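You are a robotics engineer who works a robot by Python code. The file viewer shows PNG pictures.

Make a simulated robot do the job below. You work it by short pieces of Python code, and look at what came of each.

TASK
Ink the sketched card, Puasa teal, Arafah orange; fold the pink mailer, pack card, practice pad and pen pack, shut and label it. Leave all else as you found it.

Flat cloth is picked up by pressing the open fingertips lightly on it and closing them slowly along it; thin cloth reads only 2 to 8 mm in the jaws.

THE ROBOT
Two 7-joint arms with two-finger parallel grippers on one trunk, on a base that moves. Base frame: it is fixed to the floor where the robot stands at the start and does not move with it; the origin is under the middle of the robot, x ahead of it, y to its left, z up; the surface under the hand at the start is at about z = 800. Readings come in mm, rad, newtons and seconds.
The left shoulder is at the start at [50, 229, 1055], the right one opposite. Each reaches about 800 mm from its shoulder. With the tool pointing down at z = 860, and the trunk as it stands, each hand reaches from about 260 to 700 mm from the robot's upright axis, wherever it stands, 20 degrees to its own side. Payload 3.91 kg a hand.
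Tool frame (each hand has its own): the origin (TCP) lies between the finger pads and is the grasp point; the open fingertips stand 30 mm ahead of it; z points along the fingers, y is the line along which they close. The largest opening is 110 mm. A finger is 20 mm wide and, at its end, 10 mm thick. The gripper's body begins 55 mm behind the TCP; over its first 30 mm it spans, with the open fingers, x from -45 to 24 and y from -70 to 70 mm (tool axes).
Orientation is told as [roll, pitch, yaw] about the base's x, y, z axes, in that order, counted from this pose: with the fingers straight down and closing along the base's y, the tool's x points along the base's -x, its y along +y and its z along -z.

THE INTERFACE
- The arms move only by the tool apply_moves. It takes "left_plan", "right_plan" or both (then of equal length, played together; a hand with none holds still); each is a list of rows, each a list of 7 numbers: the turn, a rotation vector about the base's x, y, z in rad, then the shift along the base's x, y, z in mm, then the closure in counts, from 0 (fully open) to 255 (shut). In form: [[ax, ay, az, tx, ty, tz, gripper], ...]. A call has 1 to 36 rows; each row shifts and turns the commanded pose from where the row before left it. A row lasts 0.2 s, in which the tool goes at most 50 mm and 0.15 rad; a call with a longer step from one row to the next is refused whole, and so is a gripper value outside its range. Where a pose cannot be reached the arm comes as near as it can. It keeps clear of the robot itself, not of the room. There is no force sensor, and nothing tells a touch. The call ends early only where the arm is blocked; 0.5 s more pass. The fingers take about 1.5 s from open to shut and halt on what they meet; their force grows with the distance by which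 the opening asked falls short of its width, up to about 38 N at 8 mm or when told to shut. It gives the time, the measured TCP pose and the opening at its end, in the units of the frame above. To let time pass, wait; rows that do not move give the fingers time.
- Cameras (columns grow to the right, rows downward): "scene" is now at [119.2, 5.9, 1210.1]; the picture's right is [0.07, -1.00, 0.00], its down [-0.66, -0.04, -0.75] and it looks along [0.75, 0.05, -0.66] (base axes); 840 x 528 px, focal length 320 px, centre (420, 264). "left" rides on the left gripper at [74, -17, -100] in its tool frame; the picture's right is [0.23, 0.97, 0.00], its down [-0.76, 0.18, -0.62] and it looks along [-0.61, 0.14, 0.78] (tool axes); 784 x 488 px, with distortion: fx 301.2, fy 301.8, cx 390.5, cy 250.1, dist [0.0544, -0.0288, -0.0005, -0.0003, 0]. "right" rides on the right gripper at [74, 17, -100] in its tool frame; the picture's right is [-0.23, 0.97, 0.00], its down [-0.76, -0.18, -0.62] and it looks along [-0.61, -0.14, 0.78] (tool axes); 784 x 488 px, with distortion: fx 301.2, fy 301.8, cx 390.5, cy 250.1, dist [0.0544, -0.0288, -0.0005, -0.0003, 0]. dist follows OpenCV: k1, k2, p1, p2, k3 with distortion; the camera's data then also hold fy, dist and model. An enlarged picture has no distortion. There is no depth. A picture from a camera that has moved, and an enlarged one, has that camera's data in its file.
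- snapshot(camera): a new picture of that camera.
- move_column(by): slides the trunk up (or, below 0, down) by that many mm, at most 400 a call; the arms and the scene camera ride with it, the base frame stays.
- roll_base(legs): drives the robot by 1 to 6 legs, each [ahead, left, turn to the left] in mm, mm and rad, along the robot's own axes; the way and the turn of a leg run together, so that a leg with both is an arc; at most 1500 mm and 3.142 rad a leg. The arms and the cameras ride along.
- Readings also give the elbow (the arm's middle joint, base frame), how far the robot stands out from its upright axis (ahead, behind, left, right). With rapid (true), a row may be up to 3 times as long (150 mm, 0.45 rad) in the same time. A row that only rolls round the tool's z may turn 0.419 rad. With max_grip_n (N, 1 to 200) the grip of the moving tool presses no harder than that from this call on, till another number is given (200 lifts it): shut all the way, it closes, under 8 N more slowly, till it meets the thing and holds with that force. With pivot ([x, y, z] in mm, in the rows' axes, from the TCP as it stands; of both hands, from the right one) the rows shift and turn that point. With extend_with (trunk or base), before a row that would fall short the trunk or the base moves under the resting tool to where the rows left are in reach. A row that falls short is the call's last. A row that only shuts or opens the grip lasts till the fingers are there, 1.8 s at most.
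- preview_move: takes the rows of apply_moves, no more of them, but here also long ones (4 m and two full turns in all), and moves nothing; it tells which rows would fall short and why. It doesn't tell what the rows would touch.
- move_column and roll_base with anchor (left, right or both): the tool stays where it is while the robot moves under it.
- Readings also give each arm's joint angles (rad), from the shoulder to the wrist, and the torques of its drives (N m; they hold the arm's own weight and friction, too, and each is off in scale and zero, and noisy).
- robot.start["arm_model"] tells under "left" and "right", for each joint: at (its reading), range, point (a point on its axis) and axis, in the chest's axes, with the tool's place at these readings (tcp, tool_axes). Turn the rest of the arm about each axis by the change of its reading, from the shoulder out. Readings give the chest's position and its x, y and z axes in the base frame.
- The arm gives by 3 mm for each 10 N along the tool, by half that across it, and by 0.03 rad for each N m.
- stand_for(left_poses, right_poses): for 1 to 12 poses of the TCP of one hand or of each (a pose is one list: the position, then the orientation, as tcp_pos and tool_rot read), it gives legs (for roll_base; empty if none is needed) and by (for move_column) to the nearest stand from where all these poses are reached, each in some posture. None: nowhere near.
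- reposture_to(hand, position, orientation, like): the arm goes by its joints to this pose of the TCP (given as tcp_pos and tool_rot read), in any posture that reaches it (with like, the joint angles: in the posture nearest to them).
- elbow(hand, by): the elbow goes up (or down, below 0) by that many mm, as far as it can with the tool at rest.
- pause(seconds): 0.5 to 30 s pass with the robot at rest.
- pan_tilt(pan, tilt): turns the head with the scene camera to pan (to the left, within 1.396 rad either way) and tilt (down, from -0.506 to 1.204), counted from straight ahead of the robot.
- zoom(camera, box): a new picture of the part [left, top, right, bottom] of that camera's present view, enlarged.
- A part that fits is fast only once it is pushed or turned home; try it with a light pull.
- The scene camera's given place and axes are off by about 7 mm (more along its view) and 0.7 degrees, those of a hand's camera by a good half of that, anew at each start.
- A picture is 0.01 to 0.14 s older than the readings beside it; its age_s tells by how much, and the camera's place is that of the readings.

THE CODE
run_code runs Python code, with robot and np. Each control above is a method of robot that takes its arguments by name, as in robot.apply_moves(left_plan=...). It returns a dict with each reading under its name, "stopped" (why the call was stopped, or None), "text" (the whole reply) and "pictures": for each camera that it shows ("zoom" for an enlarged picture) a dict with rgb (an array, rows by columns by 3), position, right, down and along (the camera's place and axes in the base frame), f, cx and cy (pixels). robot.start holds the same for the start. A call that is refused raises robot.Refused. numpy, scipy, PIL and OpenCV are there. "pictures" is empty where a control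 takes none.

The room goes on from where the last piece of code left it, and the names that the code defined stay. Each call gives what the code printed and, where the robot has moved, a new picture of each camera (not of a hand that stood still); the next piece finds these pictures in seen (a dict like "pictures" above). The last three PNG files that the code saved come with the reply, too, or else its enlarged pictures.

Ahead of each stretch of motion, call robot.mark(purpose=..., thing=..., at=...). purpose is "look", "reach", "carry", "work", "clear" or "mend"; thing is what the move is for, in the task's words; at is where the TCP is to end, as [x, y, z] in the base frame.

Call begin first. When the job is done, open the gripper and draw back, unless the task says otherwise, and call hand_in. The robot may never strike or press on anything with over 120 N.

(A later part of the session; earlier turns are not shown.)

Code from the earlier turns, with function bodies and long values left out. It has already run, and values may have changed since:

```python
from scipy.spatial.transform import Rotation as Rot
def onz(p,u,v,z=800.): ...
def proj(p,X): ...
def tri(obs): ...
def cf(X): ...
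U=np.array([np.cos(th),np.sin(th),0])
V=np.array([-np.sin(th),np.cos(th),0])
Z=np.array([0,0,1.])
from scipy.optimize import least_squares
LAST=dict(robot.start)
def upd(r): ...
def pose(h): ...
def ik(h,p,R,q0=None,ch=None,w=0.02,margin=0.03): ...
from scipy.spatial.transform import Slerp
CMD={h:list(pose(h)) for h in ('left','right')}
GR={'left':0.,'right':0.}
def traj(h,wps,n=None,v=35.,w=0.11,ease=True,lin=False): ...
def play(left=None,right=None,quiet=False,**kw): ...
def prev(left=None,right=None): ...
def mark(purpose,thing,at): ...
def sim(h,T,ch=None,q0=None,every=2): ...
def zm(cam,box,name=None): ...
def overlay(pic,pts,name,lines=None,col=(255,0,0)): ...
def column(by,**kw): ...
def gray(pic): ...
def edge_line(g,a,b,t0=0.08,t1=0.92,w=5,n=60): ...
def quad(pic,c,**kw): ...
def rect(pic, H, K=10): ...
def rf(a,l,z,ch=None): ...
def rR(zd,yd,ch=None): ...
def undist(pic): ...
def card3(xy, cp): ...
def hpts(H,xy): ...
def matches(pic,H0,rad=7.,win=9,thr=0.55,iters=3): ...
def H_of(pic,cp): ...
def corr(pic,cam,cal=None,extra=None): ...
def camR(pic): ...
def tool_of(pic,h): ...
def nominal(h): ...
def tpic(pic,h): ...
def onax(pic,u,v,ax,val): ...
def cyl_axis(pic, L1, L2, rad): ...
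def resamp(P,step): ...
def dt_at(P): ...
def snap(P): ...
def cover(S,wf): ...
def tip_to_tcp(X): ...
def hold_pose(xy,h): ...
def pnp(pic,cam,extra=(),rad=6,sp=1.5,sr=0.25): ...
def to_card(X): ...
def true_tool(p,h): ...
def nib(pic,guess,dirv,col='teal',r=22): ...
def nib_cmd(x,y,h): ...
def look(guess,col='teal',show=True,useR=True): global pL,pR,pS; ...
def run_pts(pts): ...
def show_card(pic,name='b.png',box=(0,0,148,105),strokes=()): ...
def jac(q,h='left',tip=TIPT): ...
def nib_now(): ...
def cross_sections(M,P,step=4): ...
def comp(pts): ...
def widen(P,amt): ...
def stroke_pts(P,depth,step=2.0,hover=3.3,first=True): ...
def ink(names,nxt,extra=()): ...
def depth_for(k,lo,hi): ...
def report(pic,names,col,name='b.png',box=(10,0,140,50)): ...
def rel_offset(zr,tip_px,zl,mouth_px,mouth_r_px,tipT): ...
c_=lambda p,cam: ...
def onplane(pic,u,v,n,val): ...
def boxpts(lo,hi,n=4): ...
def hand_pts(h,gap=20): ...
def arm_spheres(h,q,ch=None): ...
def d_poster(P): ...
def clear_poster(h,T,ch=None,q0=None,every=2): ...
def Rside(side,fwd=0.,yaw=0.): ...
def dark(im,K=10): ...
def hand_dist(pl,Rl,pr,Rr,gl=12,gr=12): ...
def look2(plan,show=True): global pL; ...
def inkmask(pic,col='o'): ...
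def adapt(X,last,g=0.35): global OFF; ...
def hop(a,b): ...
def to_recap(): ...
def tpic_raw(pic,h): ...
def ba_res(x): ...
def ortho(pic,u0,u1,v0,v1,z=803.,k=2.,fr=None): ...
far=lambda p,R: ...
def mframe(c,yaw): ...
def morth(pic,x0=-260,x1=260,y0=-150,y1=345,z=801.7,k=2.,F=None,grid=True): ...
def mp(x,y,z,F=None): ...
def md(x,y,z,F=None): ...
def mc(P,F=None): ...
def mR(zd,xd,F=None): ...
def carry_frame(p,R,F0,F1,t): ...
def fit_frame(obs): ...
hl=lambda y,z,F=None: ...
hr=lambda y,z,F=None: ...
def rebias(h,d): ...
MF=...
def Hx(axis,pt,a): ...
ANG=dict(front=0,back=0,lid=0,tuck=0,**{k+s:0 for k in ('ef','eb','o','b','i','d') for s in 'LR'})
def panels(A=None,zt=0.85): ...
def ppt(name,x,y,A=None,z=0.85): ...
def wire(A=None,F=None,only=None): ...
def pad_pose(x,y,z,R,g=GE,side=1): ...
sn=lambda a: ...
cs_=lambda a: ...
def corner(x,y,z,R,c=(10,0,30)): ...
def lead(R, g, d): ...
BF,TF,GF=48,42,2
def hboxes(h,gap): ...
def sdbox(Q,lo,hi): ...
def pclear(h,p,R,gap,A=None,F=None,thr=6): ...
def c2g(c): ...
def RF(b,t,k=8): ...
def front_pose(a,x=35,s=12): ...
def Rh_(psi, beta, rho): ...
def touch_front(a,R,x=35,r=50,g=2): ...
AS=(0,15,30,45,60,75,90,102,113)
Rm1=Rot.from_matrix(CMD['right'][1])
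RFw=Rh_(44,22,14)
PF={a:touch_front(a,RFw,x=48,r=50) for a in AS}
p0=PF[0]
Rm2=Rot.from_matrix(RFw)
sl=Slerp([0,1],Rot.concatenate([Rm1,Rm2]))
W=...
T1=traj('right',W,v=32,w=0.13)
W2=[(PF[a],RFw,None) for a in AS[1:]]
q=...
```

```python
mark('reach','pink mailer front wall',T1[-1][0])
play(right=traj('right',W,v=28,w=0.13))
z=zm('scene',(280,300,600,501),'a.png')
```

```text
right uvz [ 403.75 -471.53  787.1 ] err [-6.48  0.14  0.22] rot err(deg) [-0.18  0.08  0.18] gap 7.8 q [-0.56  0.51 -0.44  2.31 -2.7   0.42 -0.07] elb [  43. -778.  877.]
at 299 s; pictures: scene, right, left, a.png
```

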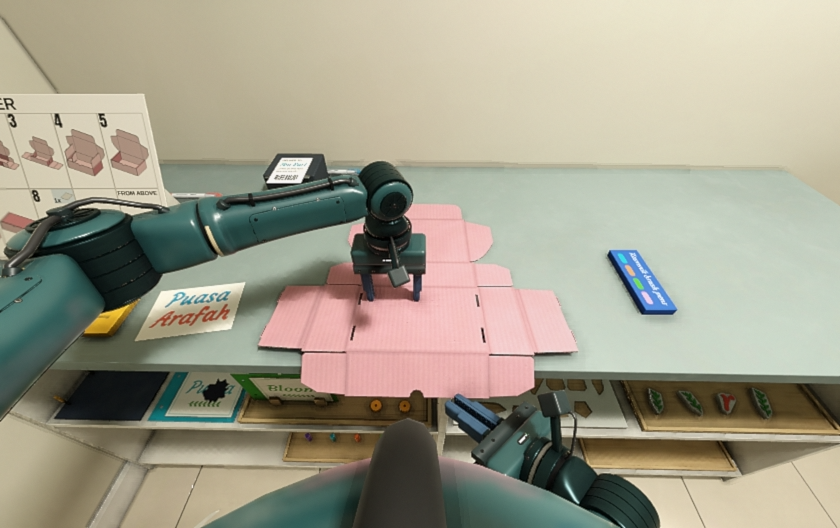

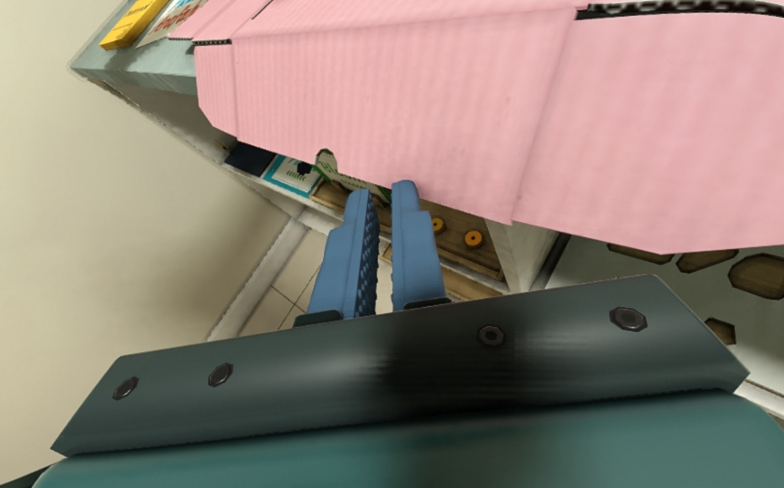

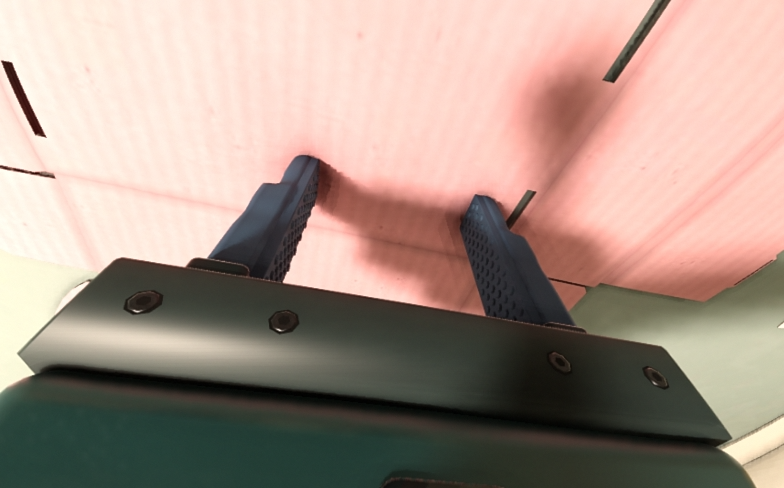

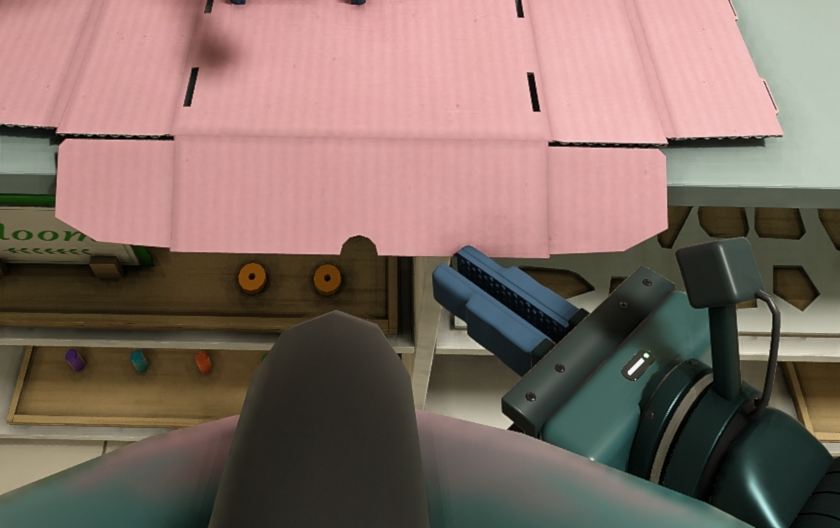

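```python
r=upd(robot.snapshot(camera='right')) if False else None
print({k:v for k,v in LAST.items() if k not in ('text','pictures')})
s=corr(seen['scene'],'scene'); rc=corr(seen['right'],'right'); zc=corr(z,'scene')
for nm,a,b in [('wall edge R',(549,258),(513,222)),('crease R',(548,146),(577,10)),('wall edge L',(171,251),(237,136)),('crease L',(175,138),(231,44))]:
    print(nm,mc(tri([(zc,a),(rc,b)])[0]) if False else None)
```

```text
{'stopped': None, 'clock': 298.6, 'left_tcp_pos': [633.0, -284.6, 836.9], 'left_tool_rot': [-0.001, 0.0, 0.126], 'left_finger_gap': 69.7, 'left_joint angles': [1.307, 0.309, -1.497, 1.457, 1.326, -1.536, 1.133], 'left_joint torques': [9.09, -0.75, 2.45, -0.16, -0.25, 0.85, 0.39], 'left_elbow': [458.7, -42.1, 1043.0], 'right_tcp_pos': [456.1, -421.1, 787.1], 'right_tool_rot': [-0.533, 1.117, -2.817], 'right_finger_gap': 7.8, 'right_joint angles': [-0.557, 0.506, -0.436, 2.306, -2.7, 0.422, -0.068], 'right_joint torques': [5.61, 0.52, -0.38, 5.76, -0.09, -1.63, -0.23], 'right_elbow': [134.0, -767.3, 877.0], 'trunk travel left (down, up)': [-338.0, 165.0], 'robot x, y, heading': [163.7, -385.3, 0.141], 'stands out': [526.0, 295.0, 365.0, 441.0], 'chest position': [160.2, -390.5, 1118.8], 'chest axes': [[0.9904, 0.1381, 0.003], [-0.1381, 0.9904, 0.0003], [-0.003, -0.0007, 1.0]], 'head pan, tilt': [0.0, 0.799], 'arm_model': {'left': {'at': [1.39504, 0.55571, -1.05732, 1.77727, 1.50151, -2.0101, 1.16728], 'range': [[-1.15192, 2.96706], [-0.40143, 2.56563], [-2.56563, 2.56563], [0.03491, 2.51327], [-2.86234, 2.86234], [-2.00713, 2.00713], [-3.00197, 3.00197]], 'point': [[50.0, 164.6, 0.0], [50.0, 229.0, 0.0], [127.8, 278.1, -13.8], [320.1, 377.8, -38.0], [372.8, 305.1, 1.6], [445.3, 135.3, 88.3], [445.3, 135.3, 33.3]], 'axis': [[0.0, -1.0, 0.0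], [0.1749, 0.0, 0.9846], [-0.8364, -0.5276, 0.1486], [0.1029, -0.4173, -0.9029], [-0.3554, 0.8324, -0.4252], [-0.9197, -0.3927, 0.0], [0.0001, -0.0001, 1.0]], 'slides': [False, False, False, False, False, False, False], 'tcp': [445.3, 135.3, -101.7], 'tool_axes': [[-1.0, -0.0001, 0.0001], [-0.0001, 1.0, 0.0001], [-0.0001, 0.0001, -1.0]]}, 'right': {'at': [1.68023, 0.63006, -1.19956, 1.50988, -1.50168, 2.00992, -2.22948], 'range': [[-1.15192, 2.96706], [-0.40143, 2.56563], [-2.56563, 2.56563], [0.03491, 2.51327], [-2.86234, 2.86234], [-2.00713, 2.00713], [-3.00197, 3.00197]], 'point': [[50.0, -164.6, 0.0], [50.0, -229.0, 0.0], [124.7, -283.8, 8.2], [309.1, -396.6, 35.8], [377.7, -340.6, 77.8], [490.7, -194.6, 164.6], [490.7, -194.6, 109.6]], 'axis': [[0.0, -1.0, 0.0], [0.1092, 0.0, -0.994], [0.8031, -0.5893, 0.0883], [-0.3143, -0.2931, 0.9029], [0.5541, 0.7157, 0.4252], [-0.7907, 0.6122, 0.0], [0.0, 0.0001, -1.0]], 'slides': [False, False, False, False, False, False, False], 'tcp': [490.7, -194.6, -25.4], 'tool_axes': [[-1.0, 0.0001, 0.0], [0.0001, 1.0, 0.0001], [0.0, 0.0001, -1.0]]}}, "right joints allow a turn about the tool's z of": [1.745, -3.142], "left joints allow a turn about the tool's z of": [4.014, -1.92]}
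wall edge R None
crease R None
wall edge L None
crease L None
at 299 s; pictures: none, as the robot has not moved
```

```python
for nm,a,b in [('wall edge R',(549,258),(513,222)),('crease R',(548,146),(577,10)),('wall edge L',(171,251),(237,136)),('crease L',(175,138),(231,44))]:
    X_,e=tri([(zc,*a),(rc,*b)]); print(nm,mc(X_).round(1),e)
p,R=pose('right'); print([mc(p+R@np.array([sx*10,sy*14,30])).round(1) for sx in (1,-1) for sy in (1,-1)])
pb=CMD['right'][0]+md(8,-26,4)
T=traj('right',[(CMD['right'][0]+md(2,-12,4),None,None),(pb,None,None)],n=4)
prev(right=T)
```

```text
wall edge R [ 105.8 -126.   -24.8] [1.79, 1.79]
crease R [106.8 -80.   17.9] [1.59, 1.59]
wall edge L [-109.8 -121.9  -21.9] [2.11, 2.11]
crease L [-109.3  -74.    15.4] [0.07, 0.07]
[array([  58.3, -122. ,  -18.4]), array([  37. , -139.1,  -12.1]), array([  60. , -130.6,  -36.3]), array([  38.7, -147.7,  -30.1])]
every row is in reach
at 299 s; pictures: scene
```

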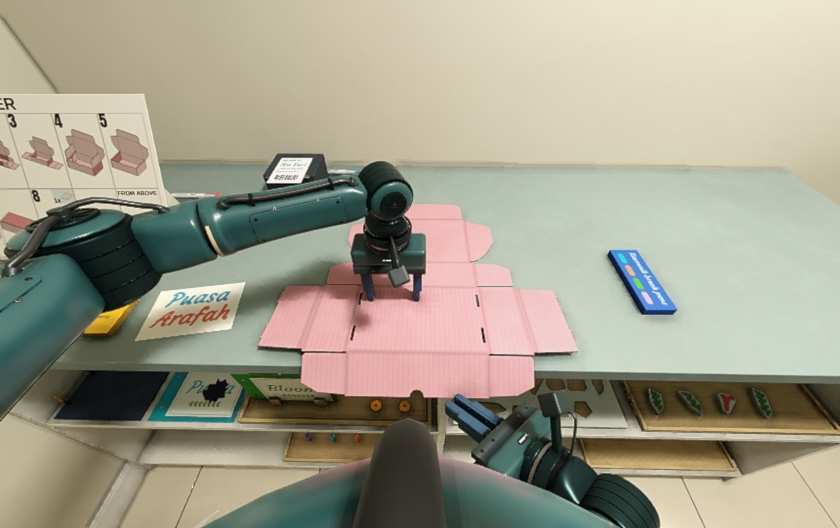

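```python
pb=CMD['right'][0]+md(8,-30,12)
T=traj('right',[(CMD['right'][0]+md(2,-13,12),None,None),(pb,None,None)],n=5)
mark('mend','pink mailer front wall',pb)
play(right=T)
print(mc(pose('left')[0]))
z=zm('scene',(280,300,600,501),'a.png')
```

```text
right uvz [ 381.26 -479.55  800.5 ] err [0.88 0.65 1.62] rot err(deg) [-0.07 -0.08  0.39] gap 2.4 q [-0.7   0.46 -0.36  2.38 -2.58  0.43 -0.26] elb [   5. -772.  892.]
[-43.88  42.14  33.3 ]
at 300 s; pictures: scene, right, a.png
```

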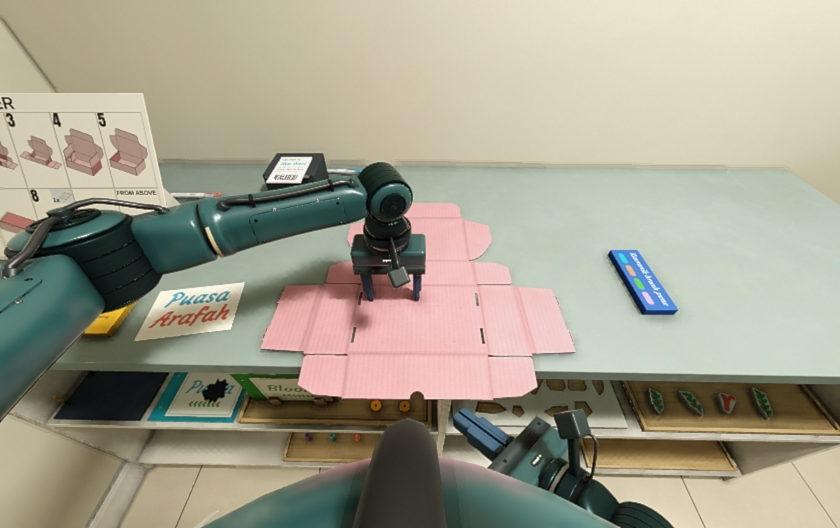

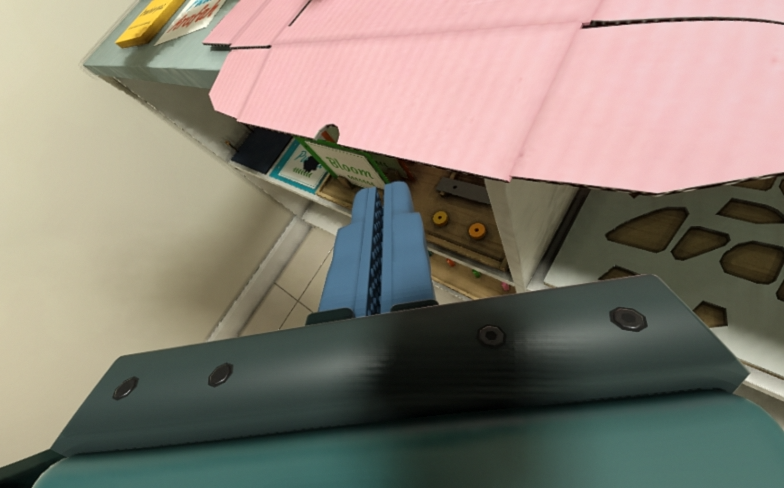

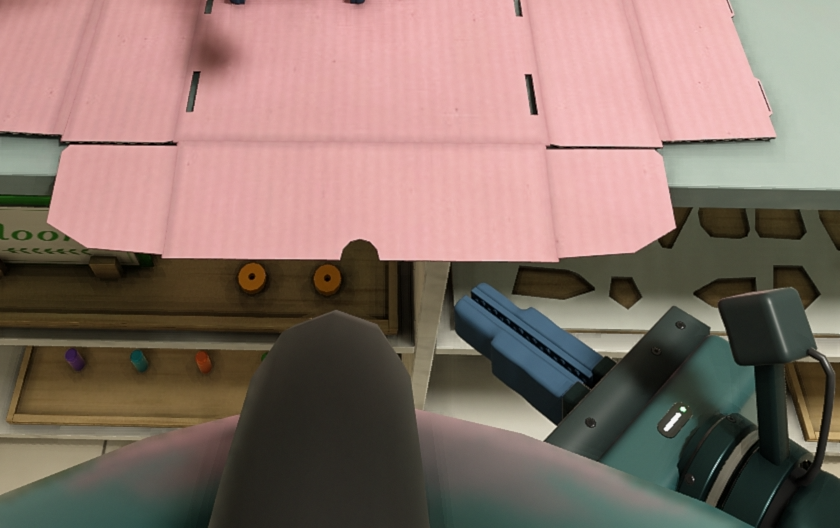

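```python
rc=corr(seen['right'],'right'); zc=corr(z,'scene')
for nm,a,b in [('wall edge R',(559,262),(511,180)),('crease R',(546,148),(583,24)),('wall edge L',(164,257),(238,122)),('crease L',(177,144),(271,46))]:
    X_,e=tri([(zc,*a),(rc,*b)]); print(nm,mc(X_).round(1),e, 'scene on z',mc(onz(zc,*a,801.7)).round(1),'right on z',mc(onz(rc,*b,801.7)).round(1))
p,R=pose('right'); print([mc(p+R@np.array([sx*10,sy*11,30])).round(1) for sx in (1,-1) for sy in (1,-1)])
overlay(zc,[],'a.png',wire()); zr=corr(zm('right',(180,0,784,376)),'right'); overlay(zr,[],'b.png',wire())
```

```text
wall edge R [ 106.4 -136.1   -5.4] [0.77, 0.77] scene on z [ 104.4 -139.7    1.7] right on z [ 109.3 -139.9    1.7]
crease R [106.9 -75.5   7.2] [0.64, 0.64] scene on z [107.7 -73.1   1.7] right on z [104.8 -66.9   1.7]
wall edge L [-109.4 -133.5   -6.1] [0.37, 0.37] scene on z [-107.6 -136.2    1.7] right on z [ -89.3 -139.     1.7]
crease L [-109.5  -72.     6.5] [0.25, 0.25] scene on z [-110.8  -69.7    1.7] right on z [-123.8  -64.6    1.7]
[array([  63.5, -146.5,   -4.2]), array([  46.9, -160. ,    0.7]), array([  65.2, -155. ,  -22.2]), array([  48.5, -168.6,  -17.3])]
at 300 s; pictures: a.png, b.png
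```

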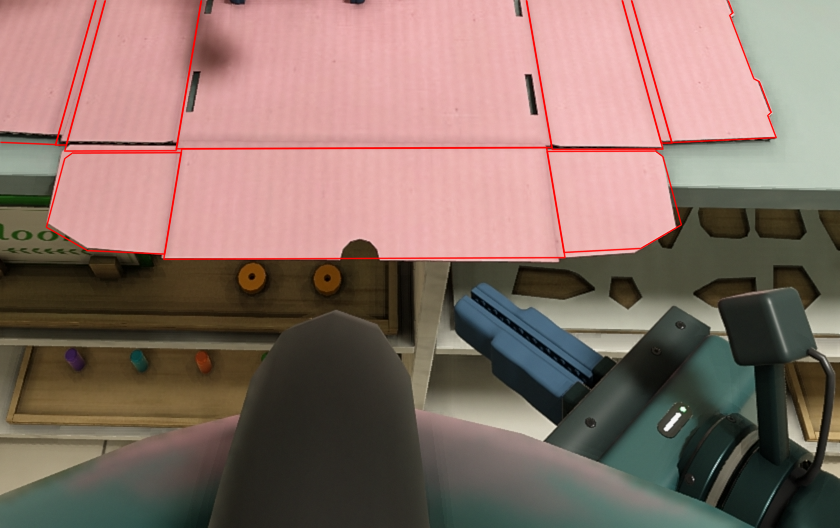

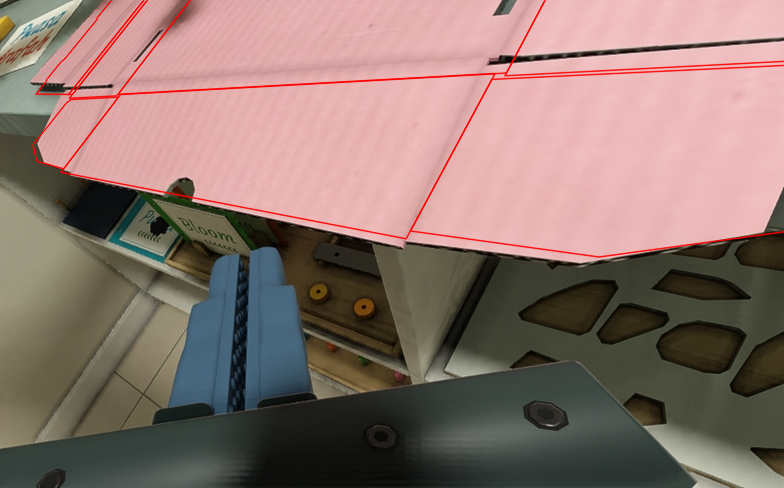

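```python
pc_=CMD['right'][0]
print(mc(pc_),mc(PF[0]))
Wa=[(pc_+md(-2,3,-20),None,None),(PF[0]+md(0,-2,-15),None,None)]
Ta=traj('right',Wa,n=5)
for p,R_,g in Ta: print(mc(p).round(),pclear('right',p+Z*1.6,R_,2.4,{'front':-8}))
r=prev(right=Ta)
if 'every row' in r['text']:
    mark('mend','pink mailer front wall',Ta[-1][0]); play(right=Ta)
    zr=zm('right',(180,0,784,376),'b.png')
```

```text
[  76.11 -178.3    -1.12] [  68.11 -146.3    -8.12]
[  76. -178.   -9.] {}
[  74. -176.  -20.] {}
[  72. -170.  -22.] {}
[  70. -157.  -23.] {}
[  68. -148.  -23.] {'f+b:front': 5.1}
every row is in reach
right uvz [ 410.97 -471.77  776.  ] err [ 0.74 -0.11 -0.88] rot err(deg) [-0.07 -0.08  0.33] gap 2.4 q [-0.58  0.41 -0.37  2.26 -2.5   0.45 -0.33] elb [  32. -751.  867.]
at 301 s; pictures: scene, right, b.png
```

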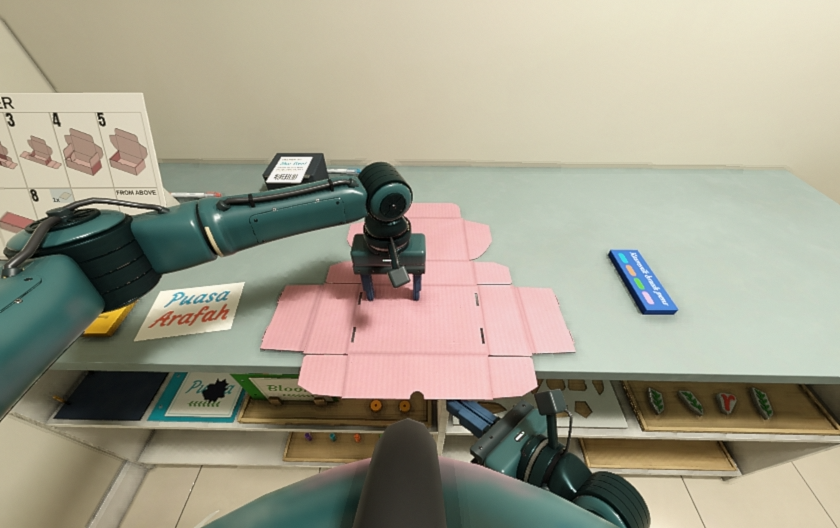

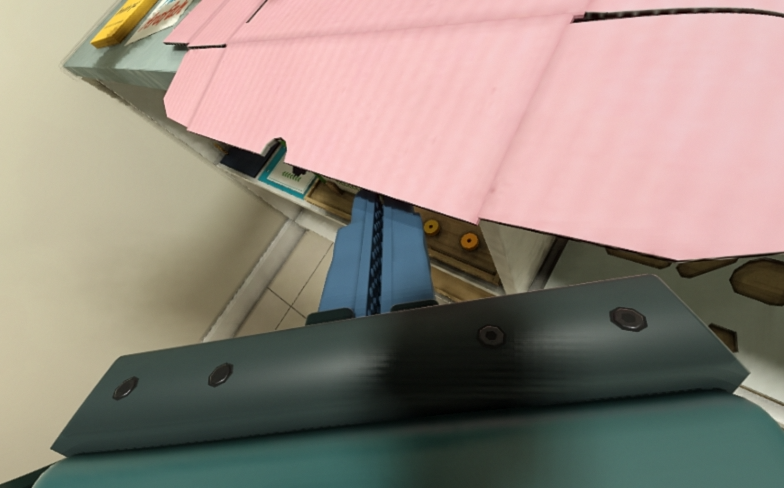

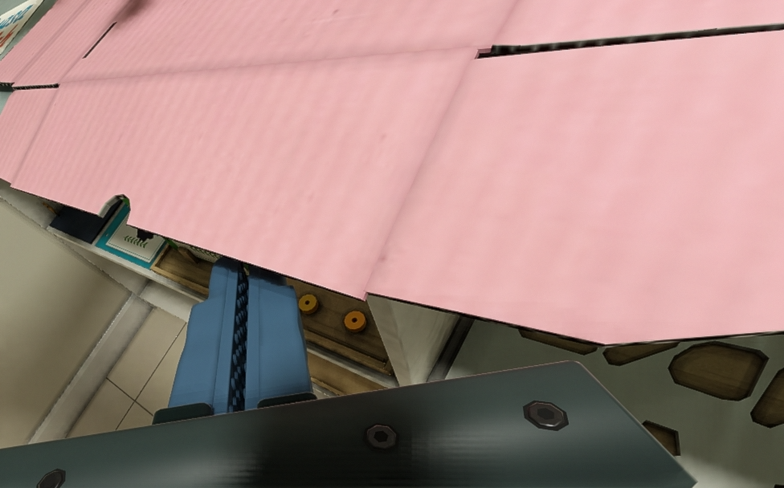

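```python
PF[118]=touch_front(118,RFw,x=48,r=50)
W2=[(PF[a],RFw,None) for a in (15,30,45,60,75,90,102,113,118)]
T=traj('right',W2,v=18)
mark('work','pink mailer front wall',T[-1][0]); play(right=T)
zA=zm('scene',(260,240,620,466),'a.png'); zrA=zm('right',(0,0,784,488),'b.png'); print(mc(pose('left')[0]))
pb=PF[90]+md(6,-24,8)
mark('clear','pink mailer front wall',pb); play(right=traj('right',[(pb,None,None)],n=4))
z=zm('scene',(260,240,620,466),'c.png')
```

```text
right uvz [ 479.   -471.22  850.7 ] err [ 0.8  -0.76 -0.52] rot err(deg) [-0.03  0.34  0.36] gap 2.4 q [-0.32  0.28 -0.28  2.35 -2.53  0.84 -0.18] elb [  94. -716.  830.]
[-44.39  42.11  33.1 ]
right uvz [ 430.67 -476.4   861.2 ] err [-0.56  0.89  0.11] rot err(deg) [-0.01 -0.01  0.26] gap 2.4 q [-0.5   0.31 -0.27  2.49 -2.57  0.81 -0.2 ] elb [  47. -728.  847.]
at 305 s; pictures: scene, right, a.png, b.png, c.png
```

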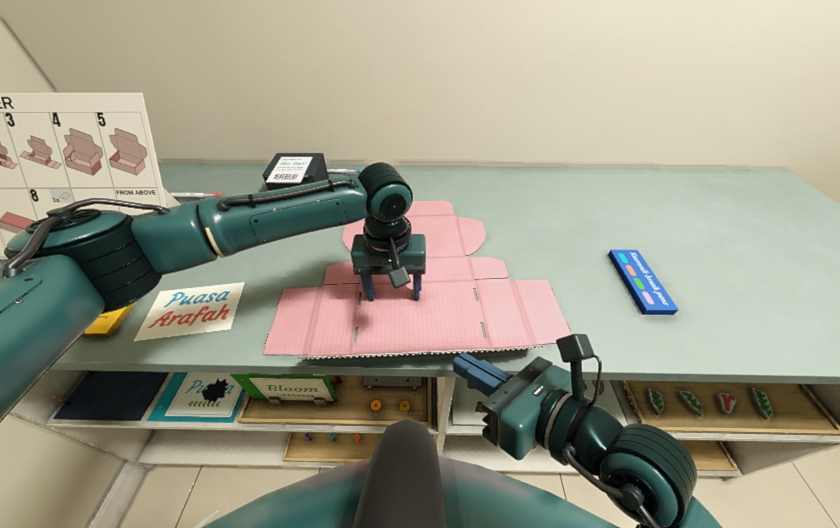

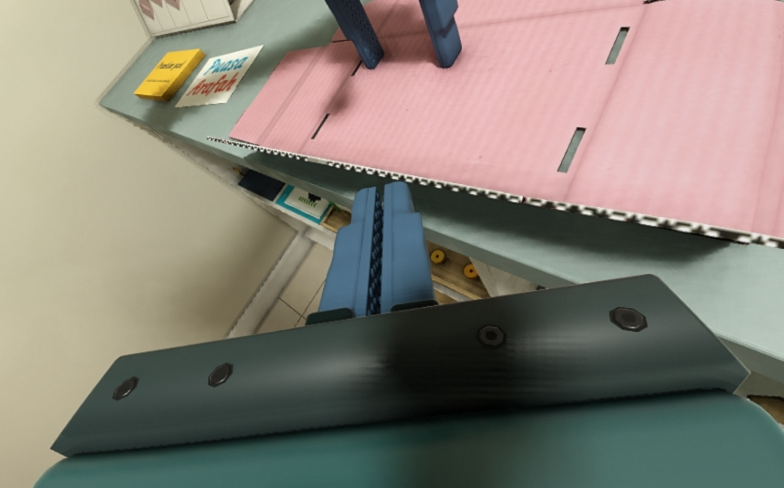

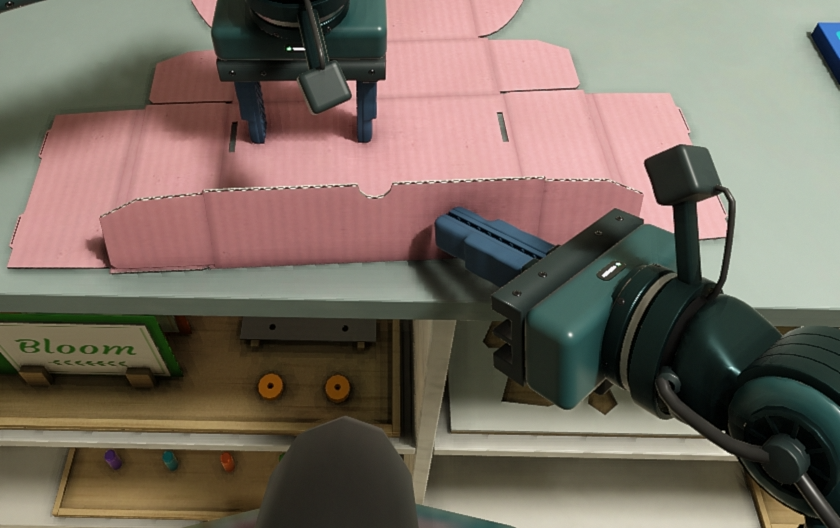

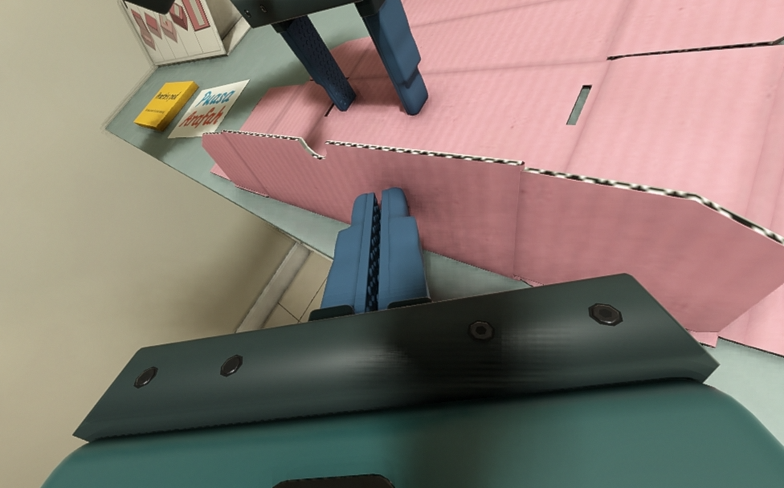

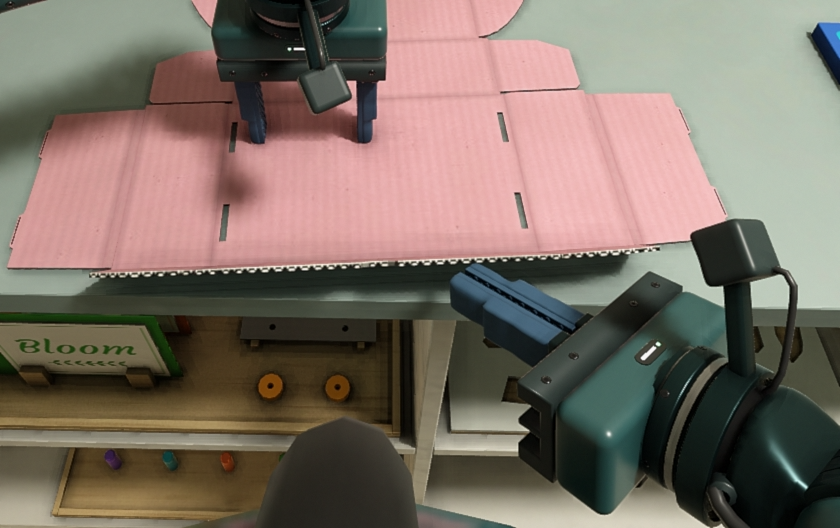

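```python
zc=corr(z,'scene'); zAc=corr(zA,'scene'); rc=corr(seen['right'],'right'); zrAc=corr(zrA,'right')
def fitA(obs,free,A0=None,F0=None,frame=True,quiet=False):
    """obs: (pic,(u,v),panel,(x,y[,z])); free: names of angles"""
    F0=F0 or MF; A0={**ANG,**(A0 or {})}
    x0=[cf(F0[0])[0],cf(F0[0])[1],np.arctan2(F0[2]@V,F0[2]@U)]
    def un(x):
        F=mframe(x[:2],x[2]) if frame else F0
        return F,{**A0,**dict(zip(free,x[3:]))}
    def f(x):
        F,A=un(x); P=panels(A)
        return np.concatenate([proj(p,mp(*(P[k][0]@np.array([m[0],m[1],m[2] if len(m)>2 else 1.7,1]))[:3],F))[0]-uv for p,uv,k,m in obs]+[1e-3*(x[:3]-x0)])
    s=least_squares(f,x0+[A0[k] for k in free]); F,A=un(s.x)
    if not quiet: print('centre',s.x[:2].round(1),'yaw',round(np.degrees(s.x[2]),2),{k:round(A[k],1) for k in free},'res',s.fun[:-3].round(1))
    return F,A
base=lambda p:[(p,(8,267),'iL',(-246.6,-66)),(p,(54,115),'iL',(-246.6,66)),(p,(671,94),'iR',(246.6,66)),(p,(503,127),'floor',(104.7,38)),(p,(233,136),'floor',(-104.7,38))]
F1,A1=fitA(base(zAc)+[(zAc,(204,190),'front',(-108,-136.8,.85)),(zAc,(545,178),'front',(108,-136.8,.85)),(zrAc,(523,163),'front',(108,-136.8,.85))],['front'],{'front':110})
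F2,A2=fitA(base(zc)+[(zc,(520,210),'floor',(104.7,-38)),(zc,(224,222),'floor',(-104.7,-38)),(zc,(89,275),'efL',(-175.6,-119,.85)),(zc,(660,250),'efR',(175.6,-119,.85)),(rc,(207,138),'efL',(-175.6,-119,.85))],['front'],{'front':60})
overlay(zAc,[],'a.png',wire(A1,F1)); overlay(zc,[],'b.png',wire(A2,F2)); overlay(rc,[],'c.png',wire(A2,F2))
```

```text
centre [ 565.1 -402.2] yaw 3.55 {'front': np.float64(108.2)} res [-1.6  0.6  1.5  0.1 -0.2 -1.   0.4 -0.7  0.5  0.4 -0.1 -0.9 -0.3 -2.4 -0.2  1.8]
centre [ 565.  -401.7] yaw 3.5 {'front': np.float64(59.7)} res [-2.3  0.5  1.1  0.  -0.6 -0.6 -0.1 -0.4 -0.1  0.4  1.1  0.2 -0.1  0.3 -1.2 -0.4  1.1  0.1  3.6  0.3]
at 305 s; pictures: a.png, b.png, c.png
```

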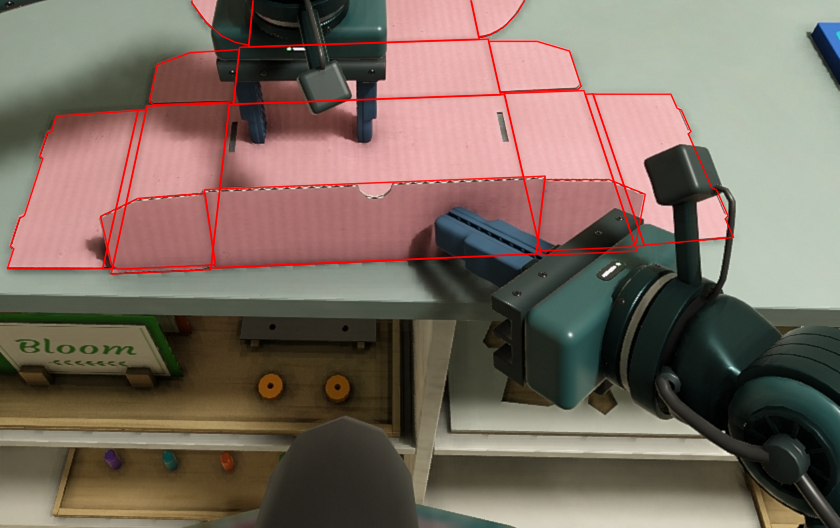

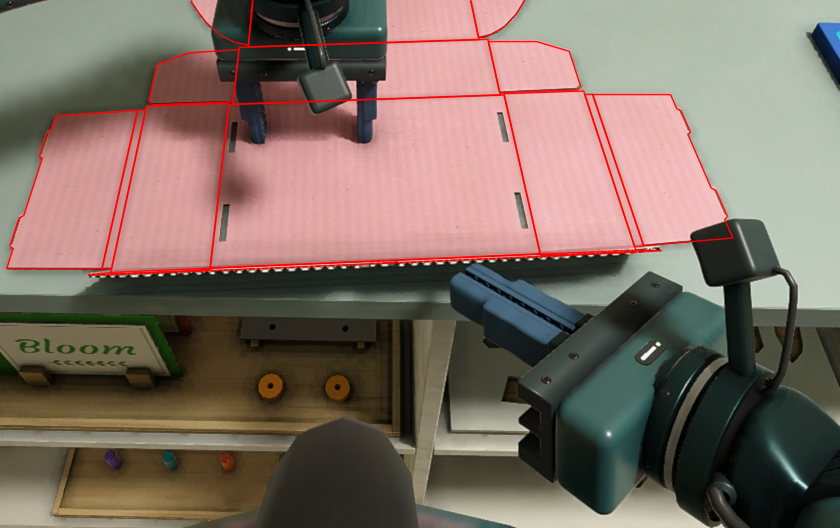

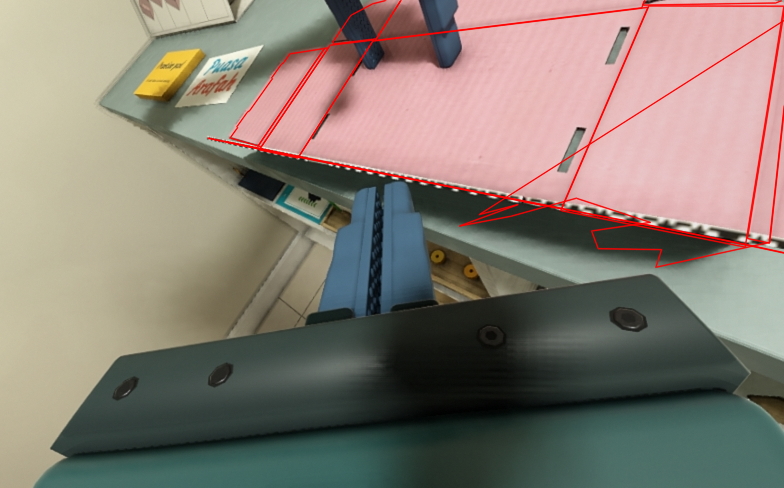

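```python
MF=F2; ANG['front']=60.
def pframe(k,A=None):
    M=panels(A)[k][0]; o,X,Y=MF; Mw=np.stack([X,Y,Z],1)
    return (lambda x,y,z=0.85: mp(*(M@np.array([x,y,z,1]))[:3])), Mw@M[:3,:3]
def push_pose(k,x,y,A,R,g=2,side=-1,off=0.,which=None):
    """TCP so that the leading fingertip corner touches panel k at (x,y); side -1: outer face"""
    f,Rp=pframe(k,A); n=-side*Rp[:,2]
    ys={None:(-g/2-10,g/2+10),1:(g/2,g/2+10),-1:(-g/2-10,-g/2)}[which]
    C=np.array([[sx*10,yy,30.] for sx in (1,-1) for yy in ys]); d=(C@R.T)@n; ctr=C.mean(0)
    return f(x,y,0. if side<0 else 1.7)-R@ctr-n*(d.max()-(R@ctr)@n+off)
def slerpR(Ra,Rb,t): return Slerp([0,1],Rot.from_matrix(np.array([Ra,Rb])))(np.clip(t,0,1)).as_matrix()
def check(h,T,Af=None,every=1,thr=5,q0=None):
    q=np.array(LAST[h+'_joint angles'] if q0 is None else q0); o='left' if h=='right' else 'right'
    for i,(p,R_,g) in enumerate(T):
        q,e,er,pts=ik(h,p,R_,q)
        if i%every==0 or i==len(T)-1 or e>1:
            A=Af(i) if Af else None
            hd=hand_dist(p,R_,*CMD[o],c2g(g),c2g(GR[o]))[0] if h=='left' else hand_dist(*CMD[o],p,R_,c2g(GR[o]),c2g(g))[0]
            print(i,mc(p).round(),q.round(2),'e',round(e,1),'elb z',round(pts[3][2]),pclear(h,p,R_,c2g(g),A,thr=thr),'hands',round(hd))
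    return q
print(mc(pose('left')[0]),mc(CMD['right'][0]))
RF2=Rh_(40,58,10)
A2=(75,90,105,118,129,138)
W=[]
for a in A2:
    R_=slerpR(RFw,RF2,(a-62)/70); W.append((push_pose('front',45,-72-47,{'front':a},R_),R_,None))
check('right',[(p,R_,GR['right']) for p,R_,g in W],lambda i:{'front':A2[i]})
T=traj('right',W,v=18,w=0.1); prev(right=T); print(len(T))
```

```text
[-43.69  36.09  33.  ] [  67.3  -138.18   61.09]
0 [  62. -117.   57.] [-0.36  0.25 -0.29  2.47 -2.66  1.03 -0.11] e 0.0 elb z 829 {'f+:front': 0.8} hands 79
1 [  61. -103.   66.] [-0.2   0.21 -0.33  2.47 -2.73  1.3  -0.02] e 0.0 elb z 816 {'f+:front': 0.3} hands 73
2 [ 59. -87.  70.] [-0.03  0.17 -0.37  2.42 -2.77  1.54  0.04] e 0.0 elb z 811 {'f+:front': 0.1} hands 65
3 [ 57. -73.  70.] [ 0.1   0.14 -0.4   2.35 -2.78  1.7   0.07] e 0.0 elb z 814 {'f+:front': 0.5} hands 45
4 [ 56. -62.  68.] [ 0.2   0.11 -0.43  2.28 -2.8   1.81  0.08] e 0.0 elb z 819 {'f+:front': 0.2} hands 31
5 [ 55. -54.  63.] [ 0.22  0.11 -0.43  2.23 -2.8   1.82  0.08] e 0.0 elb z 821 {'f+:front': 0.2} hands 27
every row is in reach
8
at 305 s; pictures: scene
```

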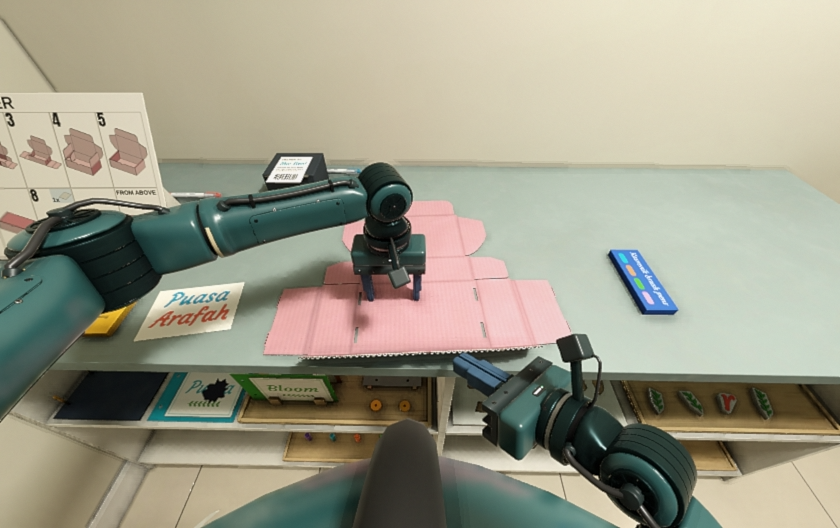

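```python
def hand_dist(pl,Rl,pr,Rr,gl=12,gr=12):
    Bl,Br=hboxes('left',gl),hboxes('right',gr); best=(1e9,'')
    for a,(lo,hi) in Bl.items():
        Q=(boxpts(lo,hi,7)@Rl.T+pl-pr)@Rr
        for b,(l2,h2) in Br.items():
            d=sdbox(Q,l2,h2).min()
            if d<best[0]: best=(d,a+'/'+b)
    return best
RF2=Rh_(30,52,10)
W=[]
for a in A2:
    R_=slerpR(RFw,RF2,(a-62)/70); W.append((push_pose('front',58,-72-47,{'front':a},R_),R_,None))
check('right',[(p,R_,GR['right']) for p,R_,g in W],lambda i:{'front':A2[i]})
print(hand_dist(*CMD['left'],*W[-1][:2],70,2))
T=traj('right',W,v=16,w=0.1); r=prev(right=T); print(len(T))
```

```text
0 [  75. -117.   57.] [-0.4   0.27 -0.25  2.48 -2.63  0.98 -0.11] e 0.0 elb z 834 {'f+:front': 0.1} hands 87
1 [  73. -104.   65.] [-0.28  0.14 -0.26  2.48 -2.75  1.24 -0.08] e 1.0 elb z 818 {'f+:front': 0.0} hands 82
2 [ 71. -88.  68.] [-0.11  0.21 -0.36  2.46 -2.83  1.41  0.12] e 0.0 elb z 813 {'f+:front': 0.1} hands 72
3 [ 69. -75.  68.] [ 0.07  0.31 -0.48  2.41 -2.83  1.52  0.31] e 0.0 elb z 822 {'f+:front': 0.3} hands 53
4 [ 68. -64.  65.] [ 0.18  0.3  -0.53  2.35 -2.83  1.62  0.37] e 0.0 elb z 827 {'f+:front': 0.2, 'f-:front': 4.5} hands 39
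5 [ 67. -56.  60.] [ 0.2   0.29 -0.54  2.31 -2.83  1.63  0.37] e 0.0 elb z 828 {'f+:front': 0.0, 'f-:front': 4.1} hands 34
(np.float64(34.322727286138054), 'cam/body')
every row is in reach
8
at 305 s; pictures: scene
```

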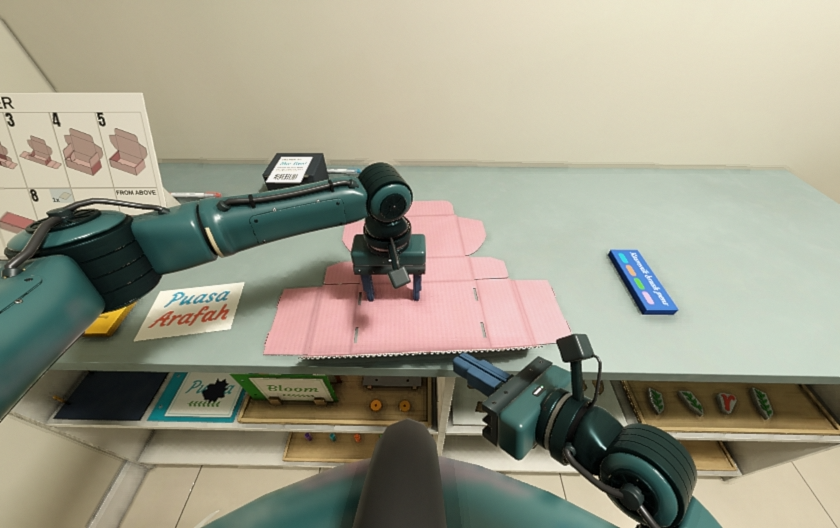

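```python
mark('work','pink mailer front wall',T[-1][0]); play(right=T+[T[-1]])
zA=zm('scene',(260,240,620,466),'a.png'); zrA=robot.snapshot(camera='right')['pictures']['right']
Wb=[(push_pose('front',62,-119,{'front':110},RF2,off=2),RF2,None),(push_pose('front',95,-116,{'front':80},RF2,off=4),RF2,None)]
T=traj('right',Wb,v=22); r=prev(right=T)
if 'every' in r['text']:
    mark('reach','pink mailer front right ear',T[-1][0]); play(right=T)
z=zm('scene',(260,240,620,466),'c.png')
```

```text
right uvz [ 513.51 -471.45  861.4 ] err [0.71 0.79 1.71] rot err(deg) [-0.15  0.15 -0.24] gap 2.3 q [ 0.19  0.25 -0.52  2.3  -2.85  1.65  0.34] elb [ 247. -702.  826.]
every row is in reach
right uvz [ 461.45 -510.84  864.3 ] err [ 2.44  1.76 -0.53] rot err(deg) [0.09 0.18 0.11] gap 2.4 q [ 0.12  0.56 -0.56  2.51 -2.73  1.57  0.54] elb [ 225. -791.  853.]
at 308 s; pictures: scene, right, a.png, c.png
```

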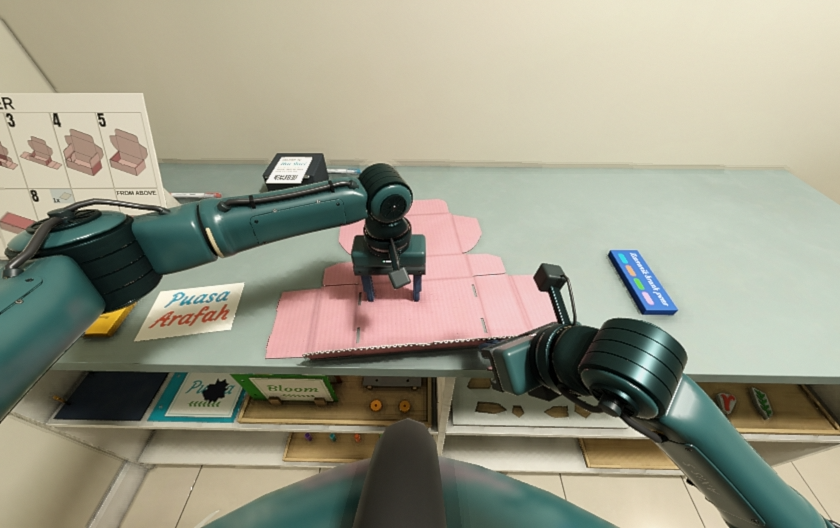

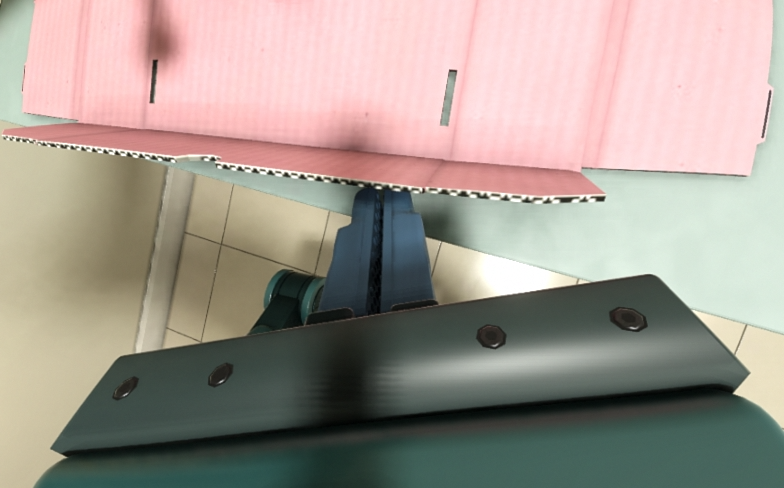

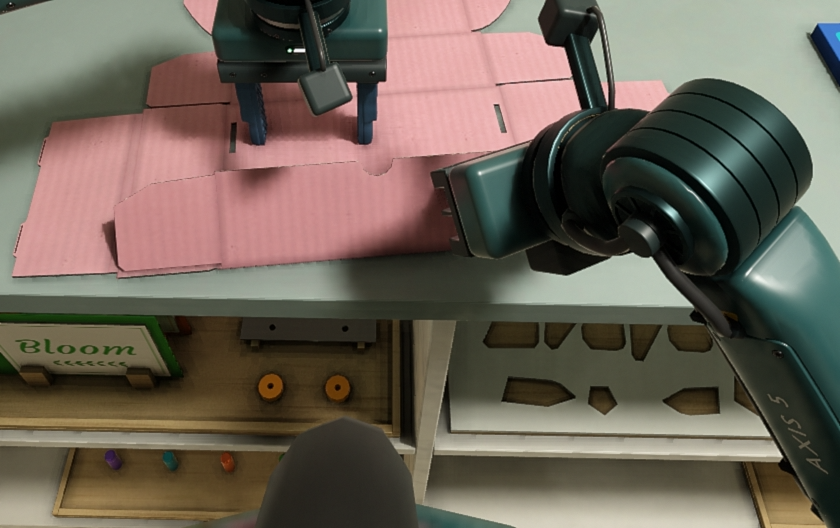

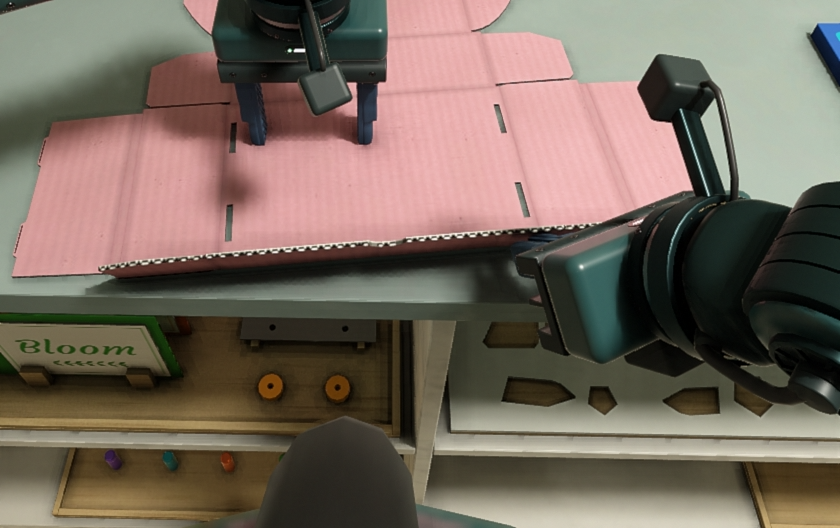

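```python
zc=corr(z,'scene'); zAc=corr(zA,'scene'); rc=corr(seen['right'],'right'); zrAc=corr(zrA,'right')
base=lambda p:[(p,(13,275),'iL',(-246.6,-66)),(p,(52,123),'iL',(-246.6,66)),(p,(500,118),'floor',(104.7,38)),(p,(233,137),'floor',(-104.7,38))]
F1,A1=fitA(base(zAc)+[(zAc,(663,82),'iR',(246.6,66)),(zAc,(215,172),'front',(-108,-136.8,0.))],['front'],{'front':130})
F2,A2=fitA(base(zc)+[(zc,(522,199),'floor',(104.7,-38)),(zc,(229,222),'floor',(-104.7,-38)),(zc,(99,270),'efL',(-175.6,-119,.85)),(rc,(605,198),'efR',(175.6,-119,.85)),(rc,(424,190),'front',(108,-136.8,.85)),(rc,(449,97),'floor',(104.7,-38)),(rc,(154,81),'floor',(-104.7,-38))],['front'],{'front':70})
overlay(zAc,[],'a.png',wire(A1,F1)); overlay(zc,[],'b.png',wire(A2,F2))
MF=F2; print(pclear('right',*pose('right'),2.4,A2,thr=15)); print(mc(pose('left')[0]),mc(CMD['left'][0]),LAST['left_joint torques'],LAST['right_joint torques'])
```

```text
centre [ 569.5 -403.3] yaw 5.93 {'front': np.float64(132.7)} res [-1.9  0.8  0.6 -1.4  1.1  0.5  0.5  0.  -0.2 -1.3  0.2  0.1]
centre [ 570.4 -402.5] yaw 6.12 {'front': np.float64(66.7)} res [-2.7  0.9 -0.6 -1.4 -0.3 -0.7 -0.5 -0.4  0.1 -0.4 -0.6 -0.  -1.9 -1.2  1.7  0.5  0.2  0.7  1.1  0.4  1.6 -0.2]
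{'f+:front': 0.2, 'f+b:front': 9.6, 'f-:front': 3.4, 'f+:efR': 7.8, 'f+b:efR': 12.2}
[-43.92  32.37  32.7 ] [-44.27  30.94  27.7 ] [10.36, -1.51, 3.41, 1.76, 0.61, 0.12, 0.11] [5.33, 2.76, 0.68, 3.38, -0.42, -0.44, -0.07]
at 308 s; pictures: a.png, b.png
```

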